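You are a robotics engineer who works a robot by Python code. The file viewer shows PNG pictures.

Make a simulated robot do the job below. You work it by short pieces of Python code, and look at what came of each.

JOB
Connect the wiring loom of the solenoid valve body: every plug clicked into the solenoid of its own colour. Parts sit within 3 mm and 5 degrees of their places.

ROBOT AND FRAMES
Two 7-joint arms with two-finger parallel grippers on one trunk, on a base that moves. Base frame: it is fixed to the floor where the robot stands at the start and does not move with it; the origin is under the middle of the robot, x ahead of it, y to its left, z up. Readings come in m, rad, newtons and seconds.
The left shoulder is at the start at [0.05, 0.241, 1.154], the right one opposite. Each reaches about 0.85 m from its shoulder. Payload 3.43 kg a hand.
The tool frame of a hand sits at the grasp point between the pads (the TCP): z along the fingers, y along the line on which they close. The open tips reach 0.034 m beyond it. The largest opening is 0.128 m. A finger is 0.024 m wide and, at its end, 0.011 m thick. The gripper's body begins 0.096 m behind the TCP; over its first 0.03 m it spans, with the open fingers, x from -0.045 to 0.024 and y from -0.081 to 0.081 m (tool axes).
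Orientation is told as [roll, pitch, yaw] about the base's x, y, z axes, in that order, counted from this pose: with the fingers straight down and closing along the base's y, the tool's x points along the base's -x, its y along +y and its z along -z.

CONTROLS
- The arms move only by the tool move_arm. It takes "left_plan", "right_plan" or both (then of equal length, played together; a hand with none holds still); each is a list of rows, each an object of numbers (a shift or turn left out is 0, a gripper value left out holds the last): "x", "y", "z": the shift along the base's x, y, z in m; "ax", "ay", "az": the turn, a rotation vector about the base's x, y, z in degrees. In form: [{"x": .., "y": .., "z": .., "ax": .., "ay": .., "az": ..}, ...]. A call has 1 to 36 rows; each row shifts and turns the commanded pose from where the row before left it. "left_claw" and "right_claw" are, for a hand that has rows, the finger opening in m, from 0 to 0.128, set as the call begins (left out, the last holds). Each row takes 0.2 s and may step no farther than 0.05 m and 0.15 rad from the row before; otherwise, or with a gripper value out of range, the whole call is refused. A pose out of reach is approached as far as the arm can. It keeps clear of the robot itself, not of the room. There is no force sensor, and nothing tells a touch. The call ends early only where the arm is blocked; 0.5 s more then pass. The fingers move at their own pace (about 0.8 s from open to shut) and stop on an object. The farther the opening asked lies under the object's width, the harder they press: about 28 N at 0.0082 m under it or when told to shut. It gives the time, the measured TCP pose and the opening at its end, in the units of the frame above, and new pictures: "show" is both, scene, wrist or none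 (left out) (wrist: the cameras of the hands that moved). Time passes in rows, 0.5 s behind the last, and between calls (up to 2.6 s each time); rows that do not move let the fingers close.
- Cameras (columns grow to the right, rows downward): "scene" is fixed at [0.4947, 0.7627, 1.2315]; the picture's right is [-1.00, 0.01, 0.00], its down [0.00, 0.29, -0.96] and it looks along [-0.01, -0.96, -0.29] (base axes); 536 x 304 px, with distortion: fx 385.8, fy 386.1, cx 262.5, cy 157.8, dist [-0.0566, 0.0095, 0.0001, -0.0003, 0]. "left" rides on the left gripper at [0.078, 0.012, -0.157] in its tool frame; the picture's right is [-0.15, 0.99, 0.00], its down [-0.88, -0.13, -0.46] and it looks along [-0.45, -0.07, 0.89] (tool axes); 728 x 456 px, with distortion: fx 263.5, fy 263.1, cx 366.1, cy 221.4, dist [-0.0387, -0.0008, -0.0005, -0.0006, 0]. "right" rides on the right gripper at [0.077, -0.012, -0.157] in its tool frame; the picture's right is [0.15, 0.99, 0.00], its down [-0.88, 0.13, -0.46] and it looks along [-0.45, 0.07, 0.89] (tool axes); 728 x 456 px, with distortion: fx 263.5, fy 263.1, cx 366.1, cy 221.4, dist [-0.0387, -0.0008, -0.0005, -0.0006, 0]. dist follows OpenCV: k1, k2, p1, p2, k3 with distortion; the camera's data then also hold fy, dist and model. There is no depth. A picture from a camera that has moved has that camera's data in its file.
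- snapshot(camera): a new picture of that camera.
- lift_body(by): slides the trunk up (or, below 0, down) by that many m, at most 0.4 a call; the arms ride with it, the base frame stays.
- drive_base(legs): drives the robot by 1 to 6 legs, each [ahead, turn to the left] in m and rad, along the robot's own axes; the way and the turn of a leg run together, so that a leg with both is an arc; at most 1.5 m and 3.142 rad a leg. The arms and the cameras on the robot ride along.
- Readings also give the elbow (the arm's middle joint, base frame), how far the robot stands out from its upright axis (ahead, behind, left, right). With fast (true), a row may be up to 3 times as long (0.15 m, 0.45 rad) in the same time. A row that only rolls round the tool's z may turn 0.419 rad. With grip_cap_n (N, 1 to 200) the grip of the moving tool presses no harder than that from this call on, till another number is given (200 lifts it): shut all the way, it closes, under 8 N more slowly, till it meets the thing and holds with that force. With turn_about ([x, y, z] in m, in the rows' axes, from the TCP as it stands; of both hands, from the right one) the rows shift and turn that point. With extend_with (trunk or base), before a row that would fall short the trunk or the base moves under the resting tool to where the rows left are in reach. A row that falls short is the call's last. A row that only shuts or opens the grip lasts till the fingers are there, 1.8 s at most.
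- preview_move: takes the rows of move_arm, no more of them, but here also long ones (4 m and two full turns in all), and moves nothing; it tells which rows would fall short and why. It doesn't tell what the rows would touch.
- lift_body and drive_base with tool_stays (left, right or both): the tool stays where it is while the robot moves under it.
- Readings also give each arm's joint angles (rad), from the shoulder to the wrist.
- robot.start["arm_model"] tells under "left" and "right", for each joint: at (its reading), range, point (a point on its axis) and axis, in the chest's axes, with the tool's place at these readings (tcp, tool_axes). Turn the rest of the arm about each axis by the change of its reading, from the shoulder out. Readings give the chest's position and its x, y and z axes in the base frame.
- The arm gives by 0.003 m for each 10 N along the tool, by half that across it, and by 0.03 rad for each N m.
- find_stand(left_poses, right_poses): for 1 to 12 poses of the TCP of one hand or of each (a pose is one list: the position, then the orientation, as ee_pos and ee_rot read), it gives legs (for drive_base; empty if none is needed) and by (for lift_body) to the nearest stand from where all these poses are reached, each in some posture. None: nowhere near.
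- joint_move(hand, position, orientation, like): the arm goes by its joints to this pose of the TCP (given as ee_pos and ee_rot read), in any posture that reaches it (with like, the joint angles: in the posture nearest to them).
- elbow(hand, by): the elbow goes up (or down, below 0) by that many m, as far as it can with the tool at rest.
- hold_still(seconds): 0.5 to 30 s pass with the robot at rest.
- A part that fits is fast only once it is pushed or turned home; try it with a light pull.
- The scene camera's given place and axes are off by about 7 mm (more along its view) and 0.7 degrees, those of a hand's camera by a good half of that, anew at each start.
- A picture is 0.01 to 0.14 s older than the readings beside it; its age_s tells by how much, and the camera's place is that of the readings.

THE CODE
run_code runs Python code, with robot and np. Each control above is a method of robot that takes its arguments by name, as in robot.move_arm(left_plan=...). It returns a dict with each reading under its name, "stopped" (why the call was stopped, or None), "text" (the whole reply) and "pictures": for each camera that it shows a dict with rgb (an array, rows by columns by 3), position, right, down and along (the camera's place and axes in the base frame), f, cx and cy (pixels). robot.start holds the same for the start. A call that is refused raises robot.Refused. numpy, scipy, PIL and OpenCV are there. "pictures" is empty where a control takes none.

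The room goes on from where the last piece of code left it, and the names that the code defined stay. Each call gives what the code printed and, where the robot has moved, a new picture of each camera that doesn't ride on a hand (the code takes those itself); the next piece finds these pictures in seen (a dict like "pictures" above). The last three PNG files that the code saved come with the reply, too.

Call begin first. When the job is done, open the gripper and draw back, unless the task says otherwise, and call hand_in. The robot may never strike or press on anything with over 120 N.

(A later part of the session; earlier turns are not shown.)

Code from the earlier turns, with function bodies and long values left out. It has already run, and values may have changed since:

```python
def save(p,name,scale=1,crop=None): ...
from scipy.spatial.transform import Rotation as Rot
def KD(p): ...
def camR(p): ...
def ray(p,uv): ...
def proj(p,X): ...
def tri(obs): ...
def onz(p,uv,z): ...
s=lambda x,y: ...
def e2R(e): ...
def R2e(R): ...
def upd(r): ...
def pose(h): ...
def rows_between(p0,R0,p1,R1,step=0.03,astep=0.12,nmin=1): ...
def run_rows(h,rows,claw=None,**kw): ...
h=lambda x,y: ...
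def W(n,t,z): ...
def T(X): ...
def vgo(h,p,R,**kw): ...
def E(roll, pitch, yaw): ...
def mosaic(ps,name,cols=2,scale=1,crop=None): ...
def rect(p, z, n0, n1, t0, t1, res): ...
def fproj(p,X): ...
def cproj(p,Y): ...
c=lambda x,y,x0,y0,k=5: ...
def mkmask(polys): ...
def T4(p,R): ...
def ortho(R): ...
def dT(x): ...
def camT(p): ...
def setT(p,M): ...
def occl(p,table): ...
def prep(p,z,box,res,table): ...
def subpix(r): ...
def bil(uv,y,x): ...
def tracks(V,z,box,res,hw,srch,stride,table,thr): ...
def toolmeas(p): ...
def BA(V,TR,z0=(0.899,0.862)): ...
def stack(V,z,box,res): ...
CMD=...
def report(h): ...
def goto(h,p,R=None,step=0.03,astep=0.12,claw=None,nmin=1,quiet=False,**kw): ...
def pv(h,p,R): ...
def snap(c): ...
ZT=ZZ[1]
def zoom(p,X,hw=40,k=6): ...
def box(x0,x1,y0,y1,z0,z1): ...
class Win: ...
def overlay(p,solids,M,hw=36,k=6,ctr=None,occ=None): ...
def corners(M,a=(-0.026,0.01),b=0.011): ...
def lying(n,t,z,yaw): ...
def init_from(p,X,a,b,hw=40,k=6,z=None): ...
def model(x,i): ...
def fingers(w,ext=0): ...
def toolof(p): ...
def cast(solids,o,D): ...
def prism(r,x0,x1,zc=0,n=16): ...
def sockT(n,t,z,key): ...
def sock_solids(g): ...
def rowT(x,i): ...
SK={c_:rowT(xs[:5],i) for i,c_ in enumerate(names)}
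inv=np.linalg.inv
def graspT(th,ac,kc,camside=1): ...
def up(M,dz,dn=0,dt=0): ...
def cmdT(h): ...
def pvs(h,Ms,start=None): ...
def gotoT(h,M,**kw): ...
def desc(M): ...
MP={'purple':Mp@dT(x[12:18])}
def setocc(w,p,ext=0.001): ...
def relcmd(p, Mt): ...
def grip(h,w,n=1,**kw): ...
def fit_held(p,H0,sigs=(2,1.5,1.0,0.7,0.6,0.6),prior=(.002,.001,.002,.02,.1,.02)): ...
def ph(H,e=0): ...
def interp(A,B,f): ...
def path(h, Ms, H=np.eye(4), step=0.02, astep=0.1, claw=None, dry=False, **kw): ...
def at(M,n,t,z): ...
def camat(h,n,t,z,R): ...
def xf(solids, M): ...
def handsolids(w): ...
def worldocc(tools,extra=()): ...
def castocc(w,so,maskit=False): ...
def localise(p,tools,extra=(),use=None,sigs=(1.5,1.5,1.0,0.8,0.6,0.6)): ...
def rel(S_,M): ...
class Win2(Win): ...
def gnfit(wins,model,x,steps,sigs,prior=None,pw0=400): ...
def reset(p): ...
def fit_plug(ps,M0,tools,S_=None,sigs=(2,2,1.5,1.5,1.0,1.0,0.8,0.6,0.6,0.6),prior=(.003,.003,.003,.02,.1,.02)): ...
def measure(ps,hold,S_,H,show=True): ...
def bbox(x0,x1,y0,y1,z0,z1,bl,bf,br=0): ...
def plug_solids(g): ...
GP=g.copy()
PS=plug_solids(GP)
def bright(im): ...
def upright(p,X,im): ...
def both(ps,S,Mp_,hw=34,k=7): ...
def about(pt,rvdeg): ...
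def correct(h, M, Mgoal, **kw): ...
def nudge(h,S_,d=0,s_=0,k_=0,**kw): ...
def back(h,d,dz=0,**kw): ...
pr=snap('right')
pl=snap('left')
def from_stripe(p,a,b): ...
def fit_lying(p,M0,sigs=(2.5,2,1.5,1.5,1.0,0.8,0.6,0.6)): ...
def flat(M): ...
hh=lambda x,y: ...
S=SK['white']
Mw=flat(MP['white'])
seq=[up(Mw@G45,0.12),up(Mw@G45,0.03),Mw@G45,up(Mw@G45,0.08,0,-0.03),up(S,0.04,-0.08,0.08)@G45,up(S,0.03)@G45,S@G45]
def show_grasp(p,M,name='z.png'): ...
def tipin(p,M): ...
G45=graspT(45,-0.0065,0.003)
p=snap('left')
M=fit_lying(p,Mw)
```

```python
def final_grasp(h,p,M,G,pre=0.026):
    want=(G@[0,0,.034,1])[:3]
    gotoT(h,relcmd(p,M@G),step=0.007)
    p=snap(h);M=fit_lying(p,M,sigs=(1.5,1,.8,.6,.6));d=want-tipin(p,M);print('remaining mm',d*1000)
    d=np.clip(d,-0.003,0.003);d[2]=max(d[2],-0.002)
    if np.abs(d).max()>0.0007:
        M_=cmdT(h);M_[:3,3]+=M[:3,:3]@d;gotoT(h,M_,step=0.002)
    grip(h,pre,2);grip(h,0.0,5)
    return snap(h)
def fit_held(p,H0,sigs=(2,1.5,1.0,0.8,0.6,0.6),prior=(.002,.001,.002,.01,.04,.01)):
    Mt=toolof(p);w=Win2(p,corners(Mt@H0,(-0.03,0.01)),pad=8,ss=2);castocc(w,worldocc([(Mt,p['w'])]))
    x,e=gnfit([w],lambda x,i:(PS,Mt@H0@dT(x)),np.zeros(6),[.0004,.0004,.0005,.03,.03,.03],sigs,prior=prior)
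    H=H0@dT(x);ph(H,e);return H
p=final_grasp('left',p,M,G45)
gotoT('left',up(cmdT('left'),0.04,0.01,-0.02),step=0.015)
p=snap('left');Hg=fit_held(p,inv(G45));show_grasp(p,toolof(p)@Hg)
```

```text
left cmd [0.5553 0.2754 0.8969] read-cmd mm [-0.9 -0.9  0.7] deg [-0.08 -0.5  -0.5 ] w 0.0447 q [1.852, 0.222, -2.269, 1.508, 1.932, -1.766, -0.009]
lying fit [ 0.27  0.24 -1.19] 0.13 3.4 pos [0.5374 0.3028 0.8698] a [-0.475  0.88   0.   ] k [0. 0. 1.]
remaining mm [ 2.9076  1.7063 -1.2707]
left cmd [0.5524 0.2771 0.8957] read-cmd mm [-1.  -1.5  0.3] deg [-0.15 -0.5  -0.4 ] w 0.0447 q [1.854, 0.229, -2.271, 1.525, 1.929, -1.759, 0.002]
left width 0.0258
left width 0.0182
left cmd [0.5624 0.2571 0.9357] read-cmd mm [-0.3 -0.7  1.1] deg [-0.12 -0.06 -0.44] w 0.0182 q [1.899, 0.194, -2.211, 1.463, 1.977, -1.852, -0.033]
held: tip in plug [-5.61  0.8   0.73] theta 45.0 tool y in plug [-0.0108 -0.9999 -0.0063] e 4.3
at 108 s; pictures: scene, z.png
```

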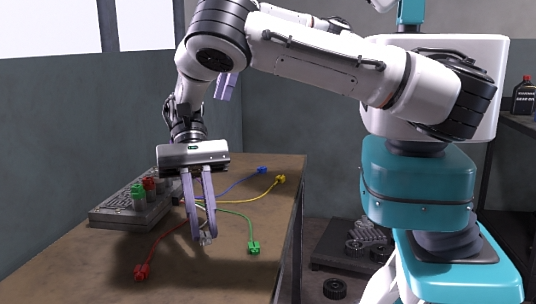

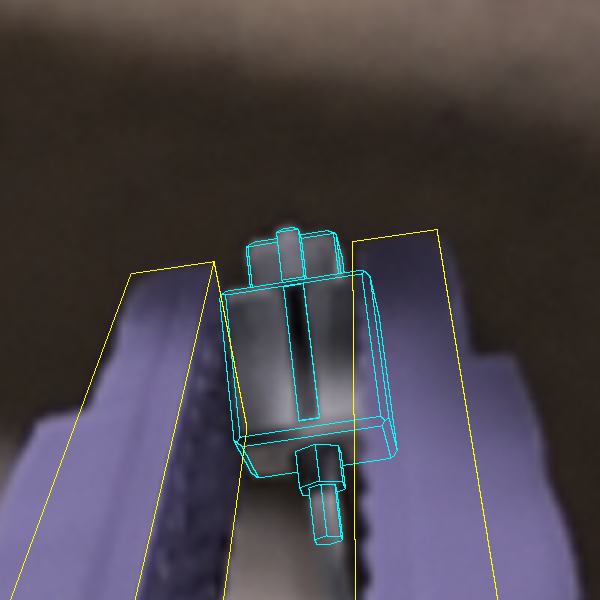

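```python
Hg=inv(graspT(45,-0.006,0.002));S=SK['white']
cur=cmdT('left')@Hg
path('left',[at(interp(cur,S,0.25),0.60,0.24,0.96),at(interp(cur,S,0.7),0.66,0.17,1.0),at(S,0.71,0.10,1.0),up(S,0.03)],Hg)
p=snap('left');save(p,'l.png',2)
Mv=camat('right',0.52,-0.01,1.01,E(0,-80,0));print(T(Mv[:3,3]))
path('right',[T4(W(0.64,-0.14,1.12),E(0,-60,10)),up(Mv,0.03,-0.02),Mv],claw=0.0,step=0.03)
pr=snap('right');save(pr,'r.png',2)
```

```text
left cmd [0.7366 0.0907 1.0107] read-cmd mm [-0.7 -2.2  1.2] deg [-0.38 -0.53  0.26] w 0.0182 q [1.637, 0.496, -1.613, 1.131, 2.299, -1.134, -1.079]
[0.6945 0.0066 1.0619]
right cmd [0.6945 0.0066 1.0619] read-cmd mm [ 0.5  0.  -2.5] deg [-0.45  0.12  0.1 ] w 0.0 q [1.803, 0.304, -1.977, 2.101, 0.26, -1.66, 1.988]
at 116 s; pictures: scene, l.png, r.png
```

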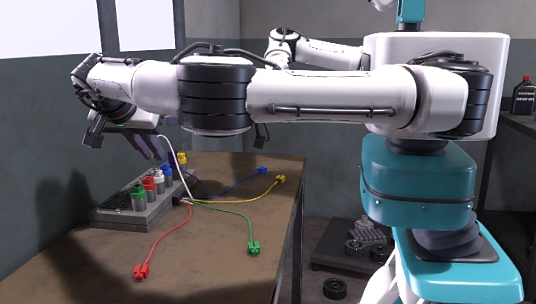

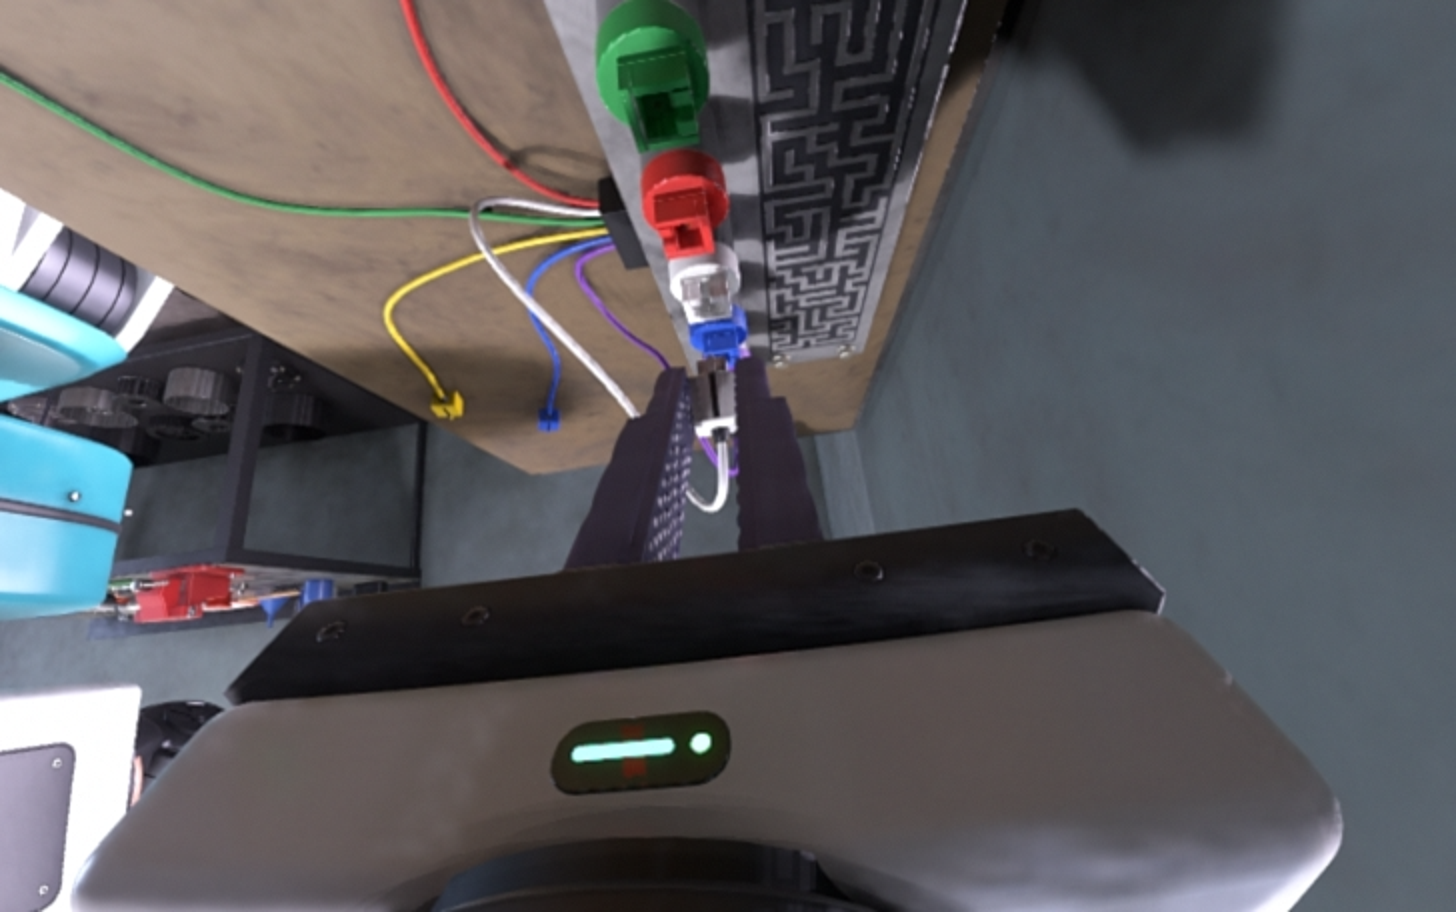

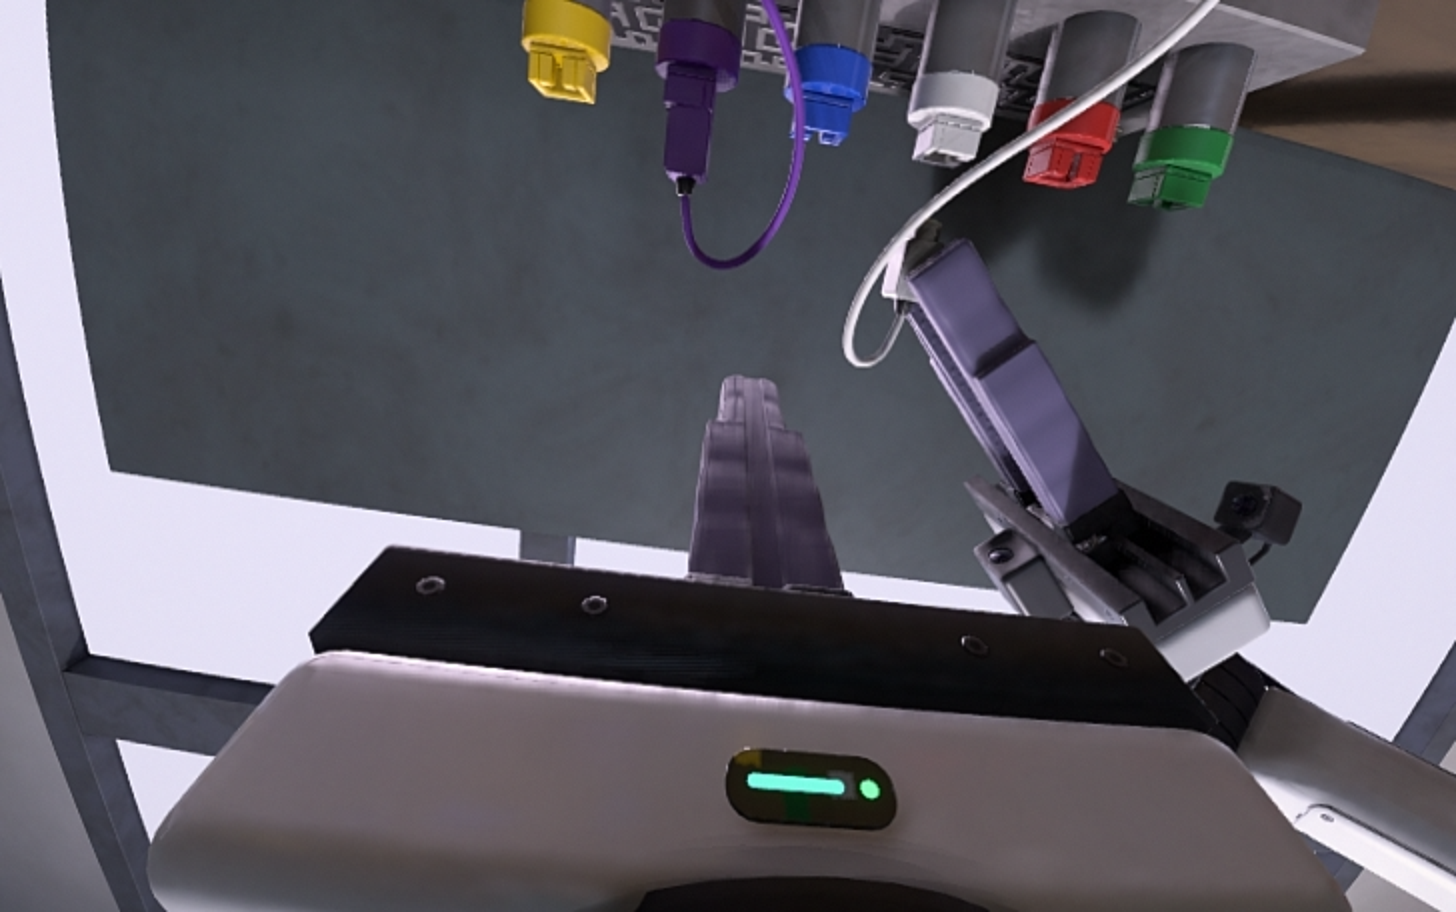

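```python
Mv=camat('right',0.525,0.065,1.015,E(0,-80,-25));print(T(Mv[:3,3]))
path('right',[Mv],step=0.02)
path('left',[up(S,0.014)],Hg,step=0.008)
pl=snap('left');pr=snap('right');save(pr,'r.png',2)
M,H_=measure([pr,pl],'left',S,Hg)
```

```text
[0.6901 0.0063 1.0669]
right cmd [0.6901 0.0063 1.0669] read-cmd mm [ 0.3 -0.3 -1.1] deg [-0.3   0.03 -0.07] w 0.0 q [1.806, -0.005, -1.932, 1.782, 0.588, -2.016, 2.11]
left cmd [0.7366 0.0907 0.9947] read-cmd mm [-0.4 -1.   0.3] deg [-0.32 -0.53  0.31] w 0.0182 q [1.604, 0.496, -1.609, 1.126, 2.288, -1.119, -1.1]
right loc 6 [-0.49  0.09 -0.57] [-0.13 -0.11  0.18] 6.9
left loc 3 [-0.27  0.17  0.39] [ 0.22  0.04 -0.01] 4.4
plug fit [-0.42 -0.74  0.44] [-0.56 -0.8  -0.04] 6.4
nose tip in socket frame mm (depth,side,key): [-7.15 -0.66 -0.58]  root [-15.43  -0.57  -0.61]  rot deg (about a,s,k) [-0.92 -0.24 -0.64]
held: tip in plug [-5.56  0.72  1.64] theta 44.2 tool y in plug [ 0.0006 -1.     -0.0099] e 0
at 119 s; pictures: scene, r.png, z.png
```

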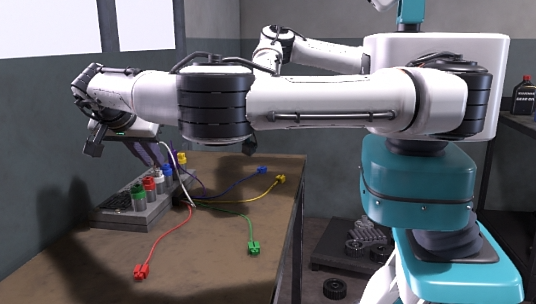

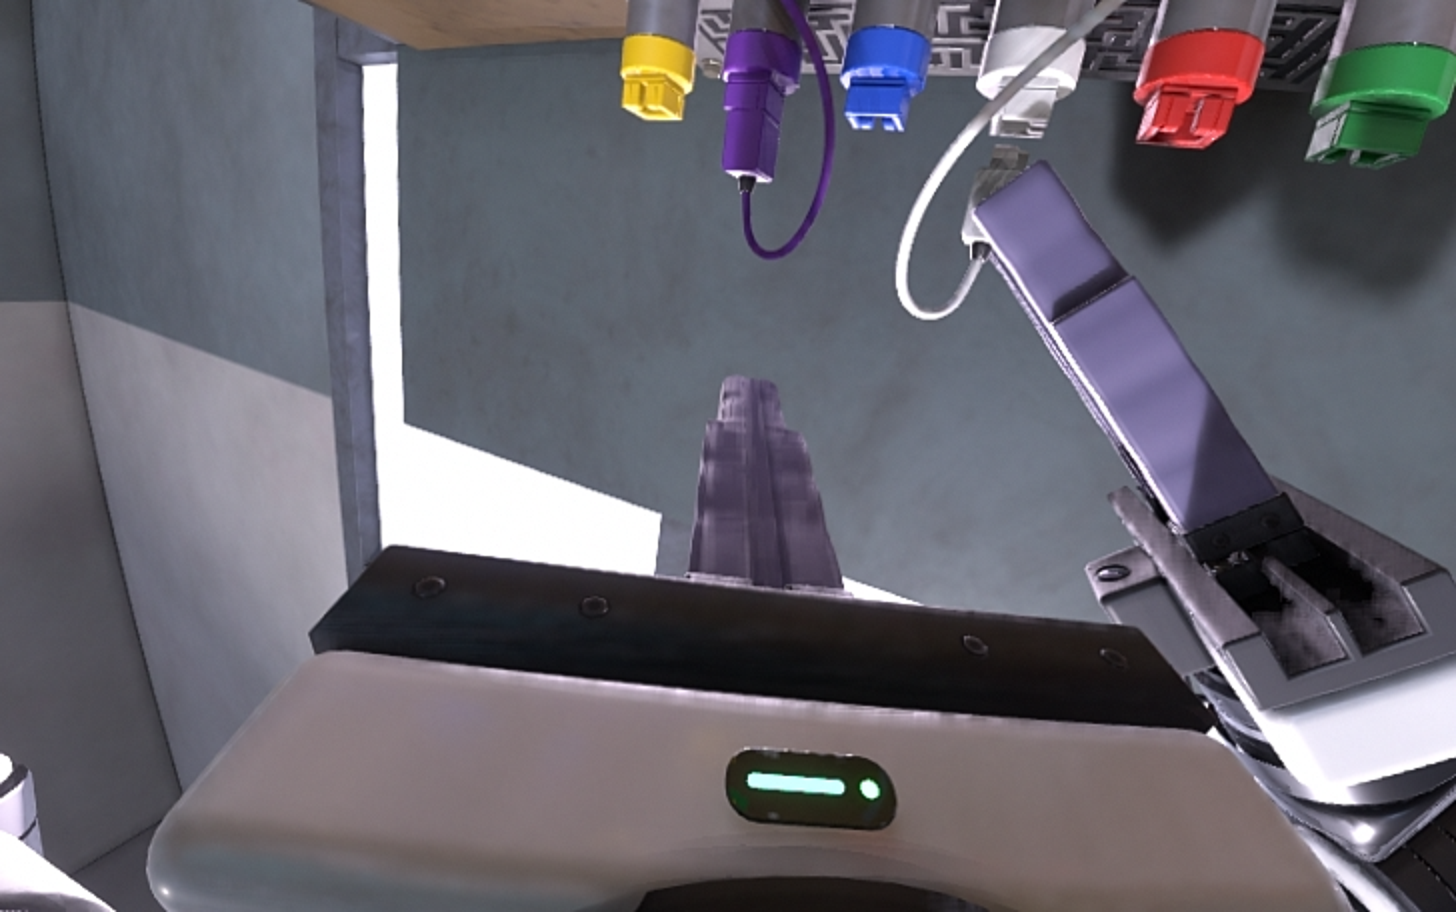

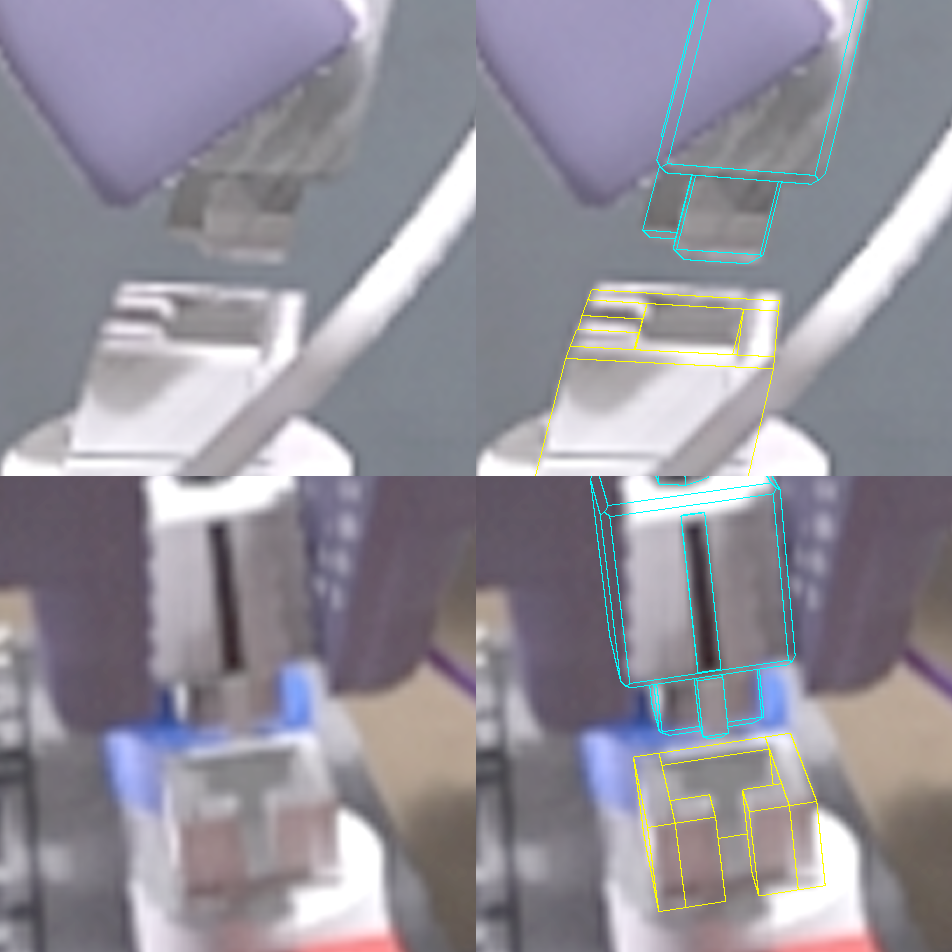

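```python
Hg=H_
correct('left',M,up(S,GP[4]+0.002),step=0.002)
pl=snap('left');pr=snap('right')
M,H_=measure([pr,pl],'left',S,Hg)
```

```text
left cmd [0.7368 0.0914 0.9894] read-cmd mm [-0.8 -0.6 -0.3] deg [-0.19 -0.68  0.17] w 0.0182 q [1.59, 0.482, -1.602, 1.094, 2.293, -1.143, -1.126]
right loc 6 [-0.46  0.14 -0.59] [-0.12 -0.18  0.11] 6.7
left loc 3 [ 0.38 -0.08 -0.53] [ 0.23 -0.01  0.04] 4.5
plug fit [ 0.09  0.01 -0.14] [-0.03  0.08  0.17] 5.3
nose tip in socket frame mm (depth,side,key): [-1.97  0.73 -0.38]  root [-10.26   0.72  -0.39]  rot deg (about a,s,k) [ 0.17 -0.13  0.06]
held: tip in plug [-5.64  0.72  1.77] theta 44.3 tool y in plug [-0.0024 -0.9999 -0.0104] e 0
at 120 s; pictures: scene, z.png
```

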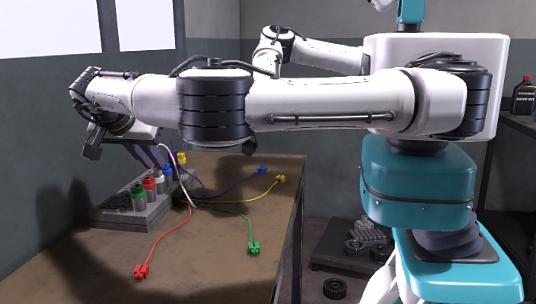

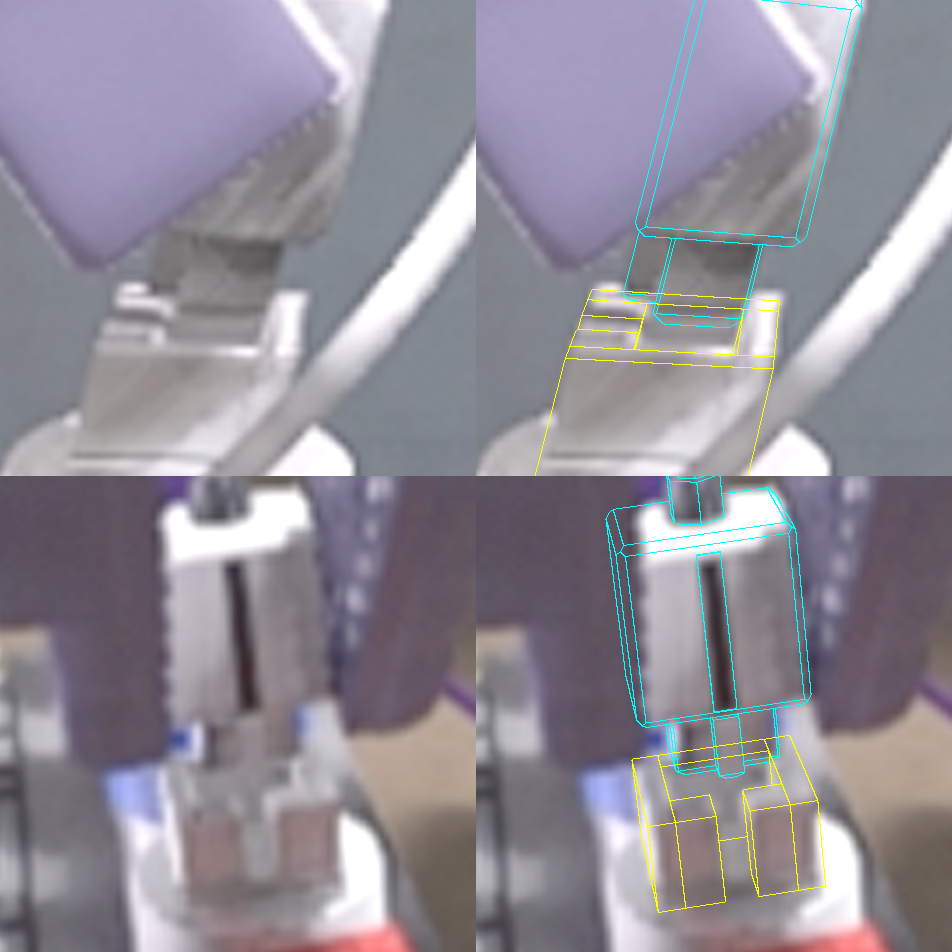

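```python
Hg=H_
def look(hold,S_,show=True):
    global pl,pr,M,H_
    pl=snap('left');pr=snap('right')
    M,H_=measure([pr,pl] if hold=='left' else [pl,pr],hold,S_,Hg,show)
nudge('left',S,0.5,-0.6,0.3)
nudge('left',S,5.5,0,0.2,step=0.0015)
look('left',S)
```

```text
left cmd [0.7374 0.0917 0.9889] read-cmd mm [-0.4 -0.7 -0.5] deg [-0.25 -0.15  0.1 ] w 0.0182 q [1.587, 0.476, -1.599, 1.079, 2.299, -1.155, -1.129]
left cmd [0.7374 0.0919 0.9834] read-cmd mm [-0.1 -0.9  3.3] deg [-0.48 -0.23  0.13] w 0.0182 q [1.578, 0.476, -1.595, 1.077, 2.297, -1.15, -1.136]
right loc 6 [-0.56  0.04 -0.53] [-0.09 -0.11  0.12] 6.8
left loc 3 [ 0.28  0.32 -0.1 ] [ 0.24 -0.04 -0.01] 4.8
plug fit [ 0.15  0.02 -0.29] [-0.41 -0.05  0.05] 5.5
nose tip in socket frame mm (depth,side,key): [ 0.95 -0.15 -0.23]  root [-7.34 -0.24 -0.21]  rot deg (about a,s,k) [-0.23  0.15  0.62]
held: tip in plug [-5.79  0.7   2.07] theta 44.2 tool y in plug [-0.0033 -0.9998 -0.0176] e 0
at 121 s; pictures: scene, z.png
```

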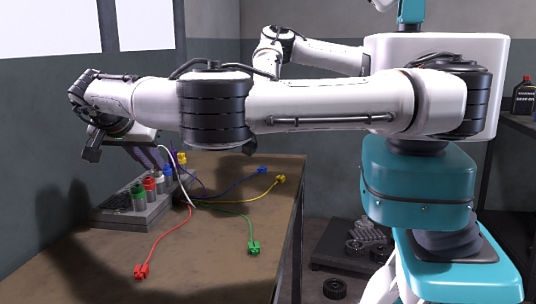

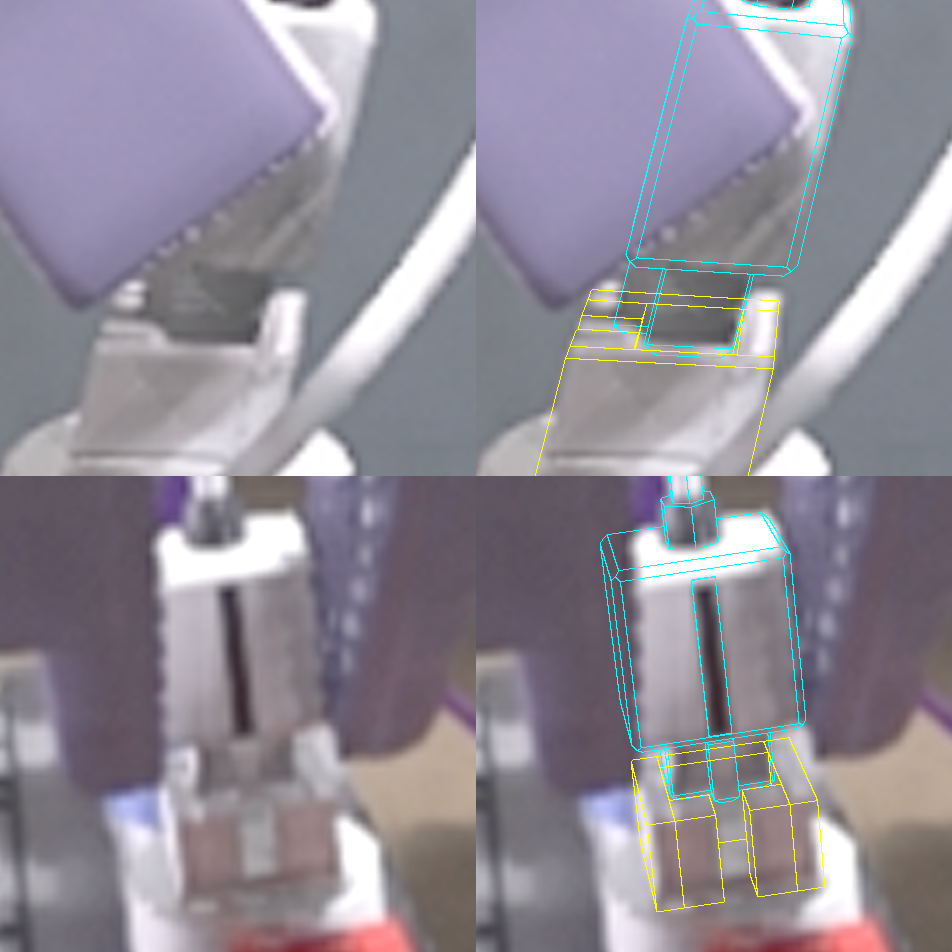

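```python
nudge('left',S,4,0,0.5)
look('left',S)
```

```text
left cmd [0.7374 0.0924 0.9794] read-cmd mm [-0.6 -1.1  5.2] deg [-0.82 -0.35  0.19] w 0.0182 q [1.569, 0.482, -1.59, 1.082, 2.295, -1.143, -1.14]
right loc 6 [-0.43  0.1  -0.6 ] [-0.1  -0.08  0.11] 6.8
left loc 3 [ 0.33  0.29 -0.06] [ 0.21 -0.05  0.02] 4.8
plug fit [-0.06  0.02  0.17] [ 0.01 -0.44 -0.08] 5.7
nose tip in socket frame mm (depth,side,key): [ 2.41 -0.09 -0.03]  root [-5.87 -0.13 -0.02]  rot deg (about a,s,k) [0.15 0.09 0.28]
held: tip in plug [-5.58  0.7   1.65] theta 43.8 tool y in plug [-0.0011 -0.9999 -0.0102] e 0
at 123 s; pictures: scene, z.png
```

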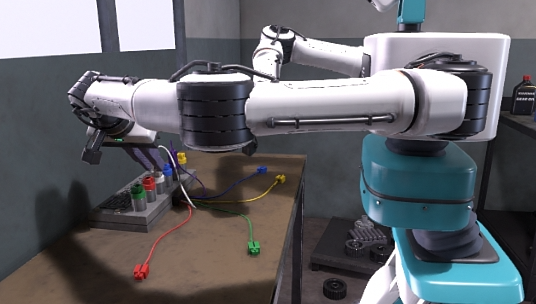

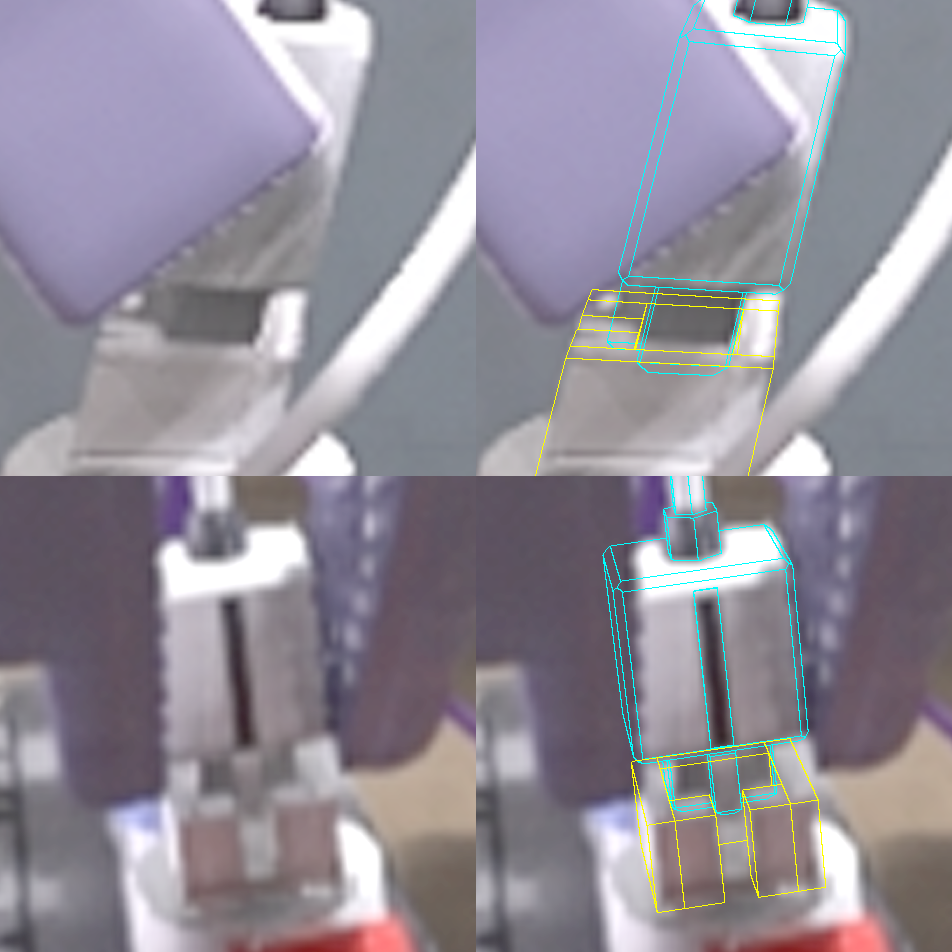

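```python
nudge('left',S,4,0,0.6)
look('left',S,False)
if (inv(S)@M)[0,3]<-0.001:
    nudge('left',S,4,0,0.6)
look('left',S)
```

```text
left cmd [0.7374 0.093  0.9754] read-cmd mm [-0.4 -1.   8.1] deg [-1.22 -0.51  0.19] w 0.0182 q [1.562, 0.483, -1.585, 1.082, 2.295, -1.14, -1.147]
right loc 6 [0.27 0.26 0.18] [-0.11 -0.08  0.17] 6.8
left loc 3 [ 0.18  0.98 -0.4 ] [ 0.02 -0.03  0.02] 4.9
plug fit [-0.18  0.03  0.13] [-0.15  0.21  0.19] 5.8
nose tip in socket frame mm (depth,side,key): [ 3.59 -0.   -0.17]  root [-4.69 -0.07 -0.03]  rot deg (about a,s,k) [-0.05  1.    0.43]
held: tip in plug [-5.47  0.71  1.62] theta 44.5 tool y in plug [-0.0056 -0.9999 -0.0131] e 0
left cmd [0.7373 0.0936 0.9714] read-cmd mm [-1.6 -2.4  9.2] deg [-1.34 -0.63  0.14] w 0.0182 q [1.555, 0.483, -1.583, 1.082, 2.293, -1.136, -1.15]
right loc 6 [0.43 0.24 0.05] [-0.16 -0.21  0.03] 6.7
left loc 3 [-0.96 -1.1  -1.16] [ 0.03 -0.09  0.12] 5.2
plug fit [ 0.44  0.22 -0.56] [ 0.64 -0.73  0.33] 5.7
nose tip in socket frame mm (depth,side,key): [5.99 0.29 0.15]  root [-2.29  0.21  0.16]  rot deg (about a,s,k) [0.9  0.1  0.54]
held: tip in plug [-6.05  0.56  2.41] theta 43.6 tool y in plug [-0.0082 -1.      0.0008] e 0
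at 125 s; pictures: scene, z.png
```

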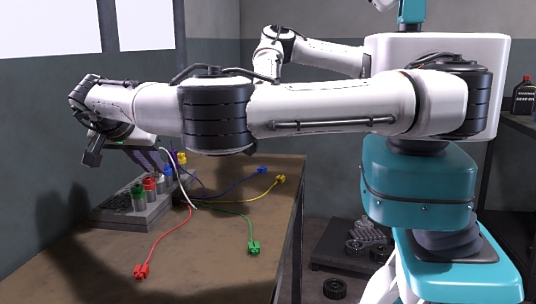

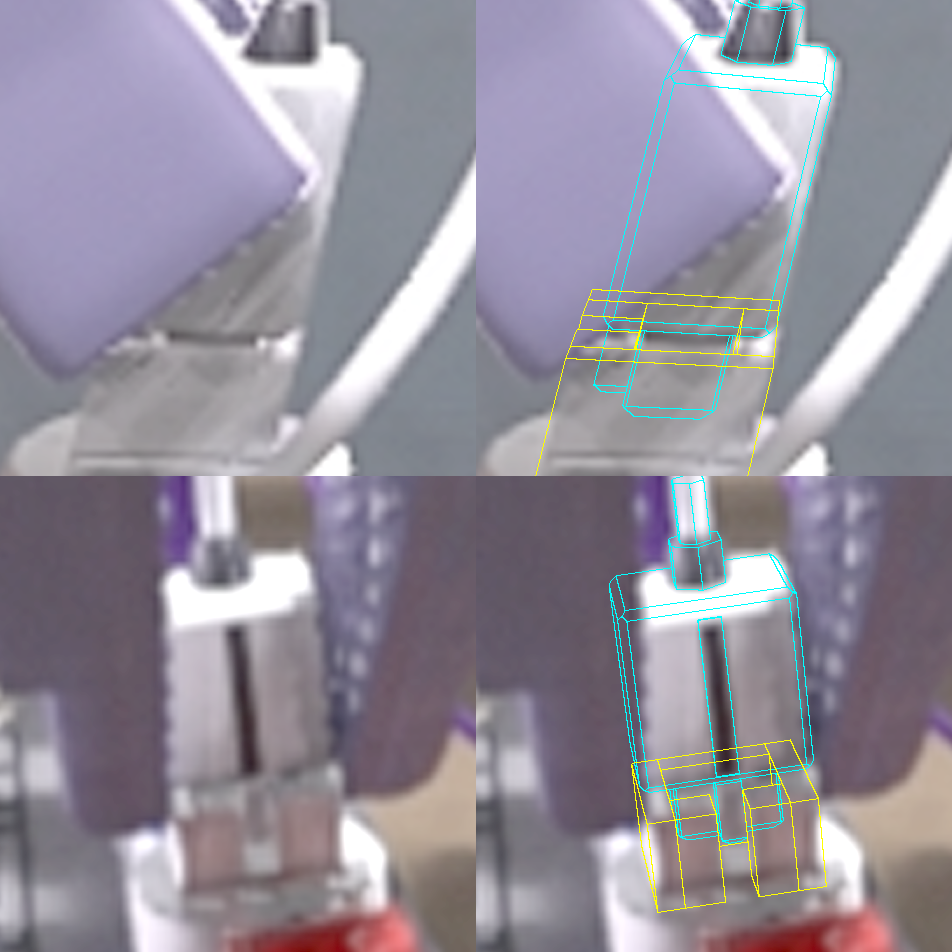

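```python
nudge('left',S,3,-0.3,0.0)
look('left',S)
```

```text
left cmd [0.7376 0.0936 0.9684] read-cmd mm [-1.9 -2.3 12.1] deg [-1.51 -0.75  0.26] w 0.0182 q [1.552, 0.485, -1.58, 1.082, 2.293, -1.136, -1.154]
right loc 6 [0.42 0.3  0.05] [-0.15 -0.13  0.11] 6.6
left loc 3 [-0.67 -0.7  -1.08] [ 0.15 -0.11  0.15] 5.1
plug fit [ 0.3   0.24 -0.47] [ 0.83 -0.17  0.42] 5.7
nose tip in socket frame mm (depth,side,key): [ 5.99  0.34 -0.2 ]  root [-2.29  0.26 -0.06]  rot deg (about a,s,k) [1.1  0.97 0.56]
held: tip in plug [-5.93  0.56  2.25] theta 44.1 tool y in plug [-0.0098 -0.9999  0.0041] e 0
at 126 s; pictures: scene, z.png
```

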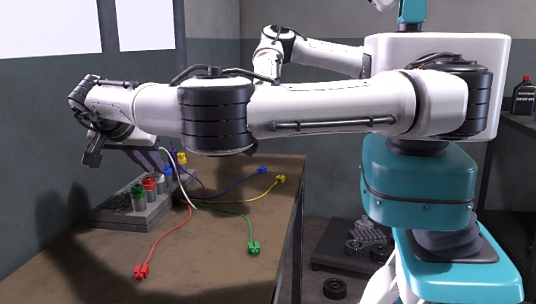

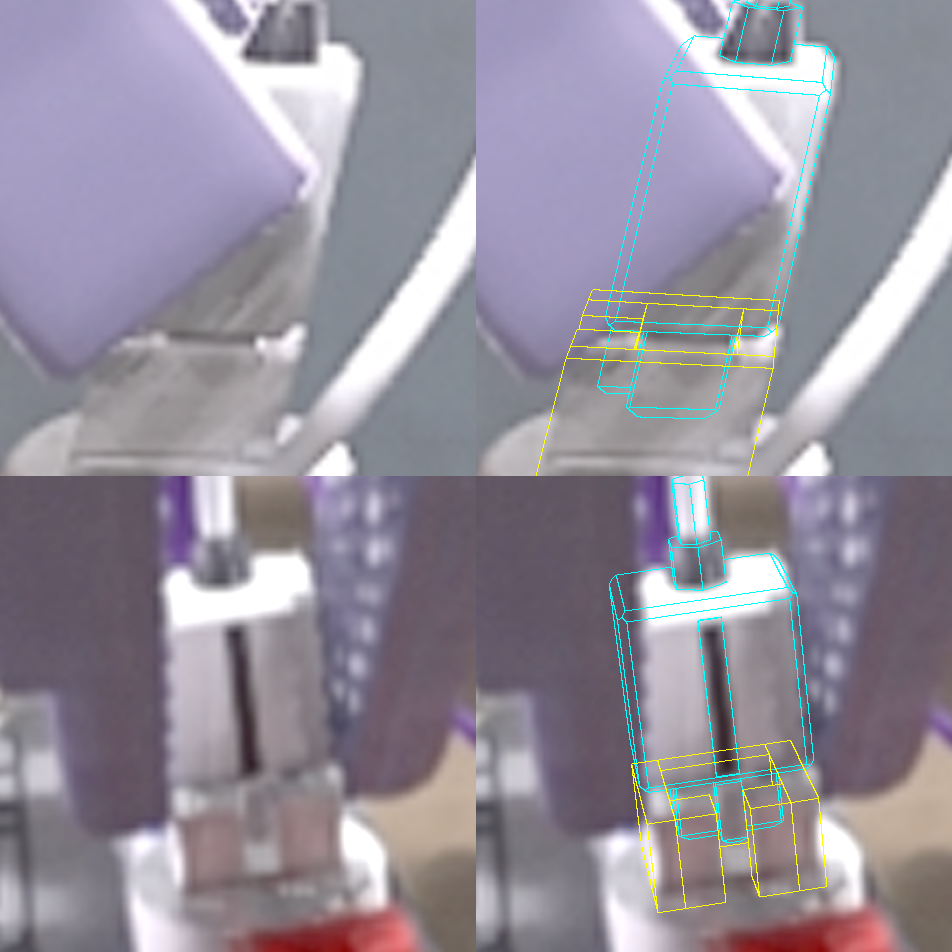

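```python
nudge('left',S,-11.5,0.6,-1.6,step=0.002)
look('left',S)
```

```text
left cmd [0.7371 0.092  0.9799] read-cmd mm [-1.2 -1.2  0.9] deg [-0.59 -0.31  0.38] w 0.0182 q [1.56, 0.483, -1.583, 1.089, 2.279, -1.14, -1.131]
right loc 6 [-0.48 -0.17 -1.06] [-0.13 -0.15  0.18] 6.8
left loc 3 [-0.56 -0.84 -0.78] [ 0.07 -0.12  0.02] 5.1
plug fit [ 0.16  0.05 -0.31] [0.05 0.41 0.01] 5.9
nose tip in socket frame mm (depth,side,key): [ 6.23 -0.04 -0.1 ]  root [-2.05 -0.12 -0.02]  rot deg (about a,s,k) [0.01 0.57 0.52]
held: tip in plug [-5.82  0.68  2.04] theta 44.7 tool y in plug [-0.0026 -1.     -0.0095] e 0
at 128 s; pictures: scene, z.png
```

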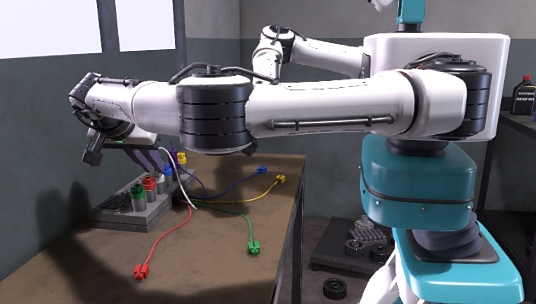

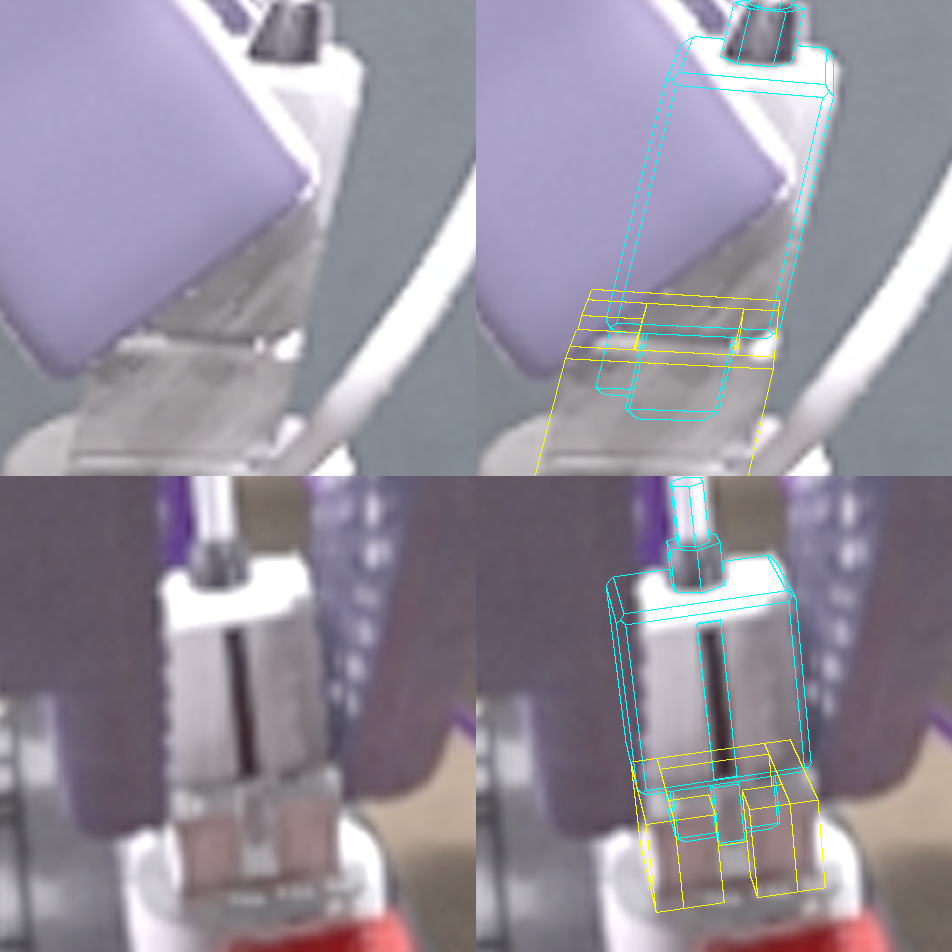

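```python
Mlast=M.copy()
grip('left',0.026,3)
nudge('left',S,-4.5,0,-0.5,step=0.002)
grip('left',0.0,5)
Hg=inv(graspT(44.5,-0.0105,0.002))@dT([0,-0.0007,0,0,0,0])
look('left',S)
```

```text
left width 0.0261
left cmd [0.7371 0.0915 0.9844] read-cmd mm [-1.1 -1.7  1.5] deg [-0.36 -0.39  0.06] w 0.0261 q [1.566, 0.482, -1.578, 1.089, 2.276, -1.148, -1.129]
left width 0.0183
right loc 6 [-0.47 -0.16 -1.08] [-0.08  0.08  0.18] 6.8
left loc 3 [ 0.17 -0.47 -1.1 ] [ 0.1  -0.05  0.05] 4.8
plug fit [-0.83 -0.28 -0.49] [-0.6   1.29 -0.91] 5.4
nose tip in socket frame mm (depth,side,key): [ 6.56  0.09 -1.41]  root [-1.72  0.21 -1.18]  rot deg (about a,s,k) [ 0.27  1.6  -0.83]
held: tip in plug [-9.74  0.8   2.28] theta 45.8 tool y in plug [ 0.0161 -0.9998 -0.0104] e 0
at 131 s; pictures: scene, z.png
```

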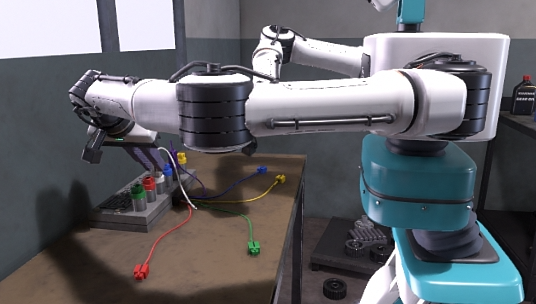

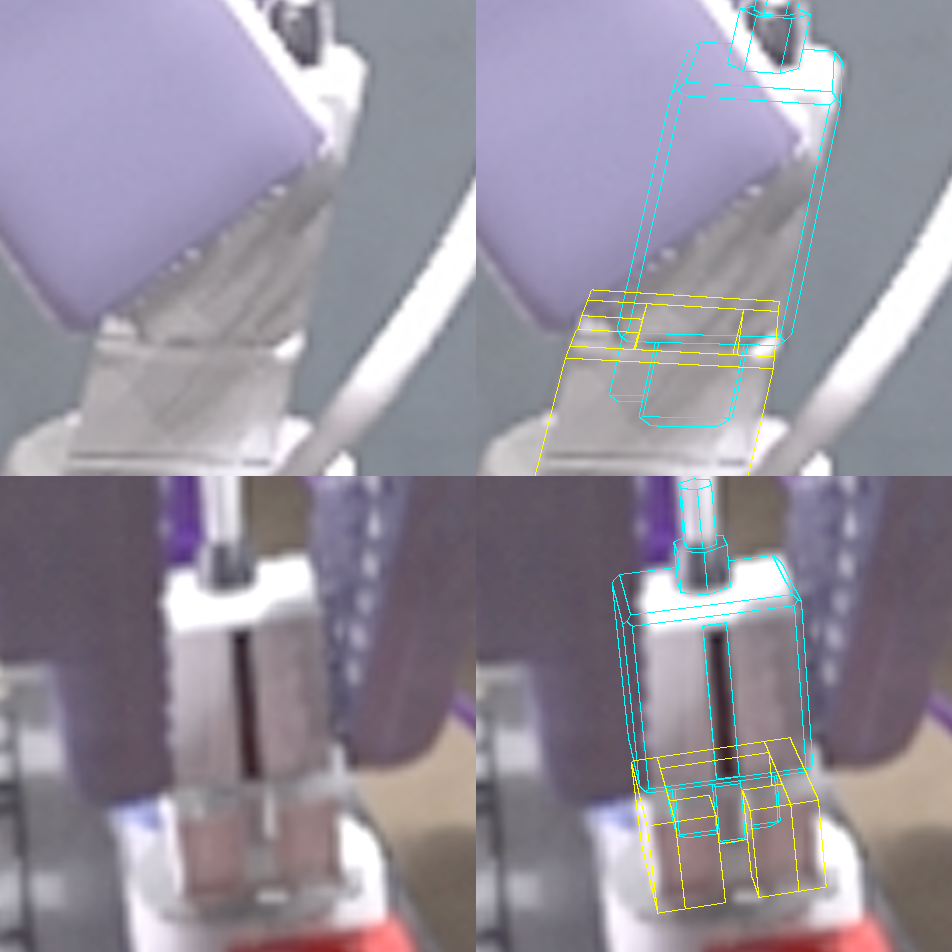

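```python
Hg=inv(toolof(pl))@Mlast;ph(Hg)
nudge('left',S,6,-0.3,0.8)
look('left',S)
```

```text
held: tip in plug [-9.33  1.35  1.3 ] theta 44.8 tool y in plug [-0.0076 -0.9999 -0.0152] e 0
left cmd [0.7374 0.0923 0.9784] read-cmd mm [-0.7 -1.5  4.8] deg [-1.05 -0.55 -0.  ] w 0.0179 q [1.557, 0.482, -1.569, 1.079, 2.283, -1.152, -1.143]
right loc 6 [-0.14 -0.11 -0.05] [-0.13 -0.01  0.06] 6.8
left loc 3 [ 0.63 -0.2  -0.89] [0.24 0.05 0.03] 4.9
plug fit [ 0.09  0.47 -0.14] [ 0.31 -0.32 -0.83] 5.6
nose tip in socket frame mm (depth,side,key): [ 6.57  0.08 -0.46]  root [-1.71  0.13 -0.32]  rot deg (about a,s,k) [ 0.36  0.99 -0.36]
held: tip in plug [-9.42  0.76  1.49] theta 44.4 tool y in plug [ 0.0068 -0.9999 -0.0098] e 0
at 133 s; pictures: scene, z.png
```

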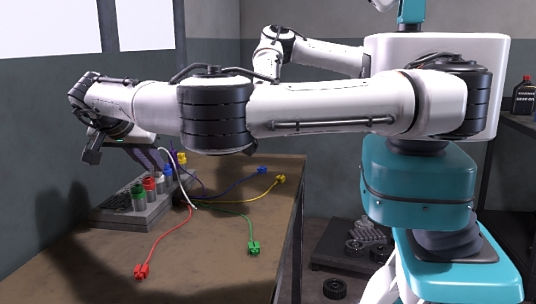

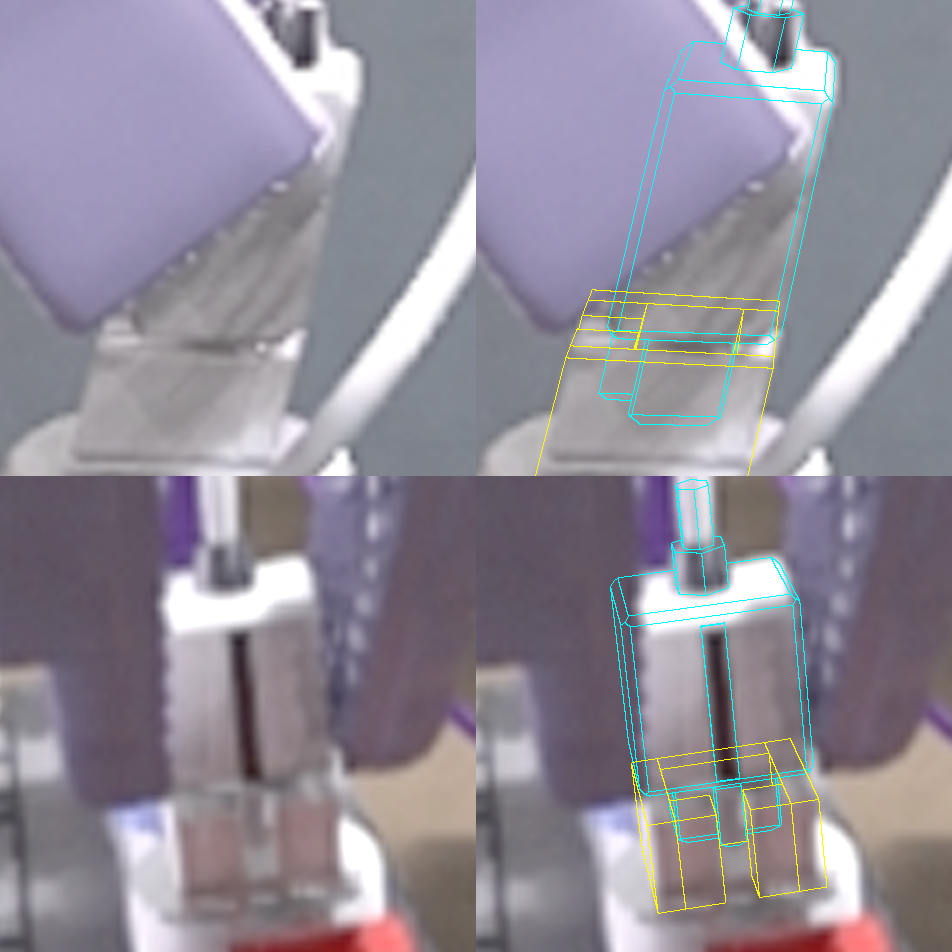

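```python
Hg=H_
nudge('left',S,4,0,0.6)
look('left',S)
```

```text
left cmd [0.7374 0.0929 0.9744] read-cmd mm [-1.5 -1.4  9.2] deg [-1.22 -0.67  0.07] w 0.0179 q [1.55, 0.485, -1.566, 1.084, 2.279, -1.145, -1.147]
right loc 6 [-0.23 -0.06 -0.02] [-0.15 -0.21  0.1 ] 6.9
left loc 3 [-0.01 -0.34 -0.01] [ 0.25 -0.15  0.07] 5.2
plug fit [ 0.54  0.21 -1.11] [ 0.07 -0.49  0.23] 5.7
nose tip in socket frame mm (depth,side,key): [ 7.25  0.08 -0.77]  root [-1.03  0.1  -0.66]  rot deg (about a,s,k) [ 0.39  0.74 -0.15]
held: tip in plug [-9.93  0.59  2.69] theta 44.0 tool y in plug [ 0.0026 -1.     -0.0087] e 0
at 134 s; pictures: scene, z.png
```

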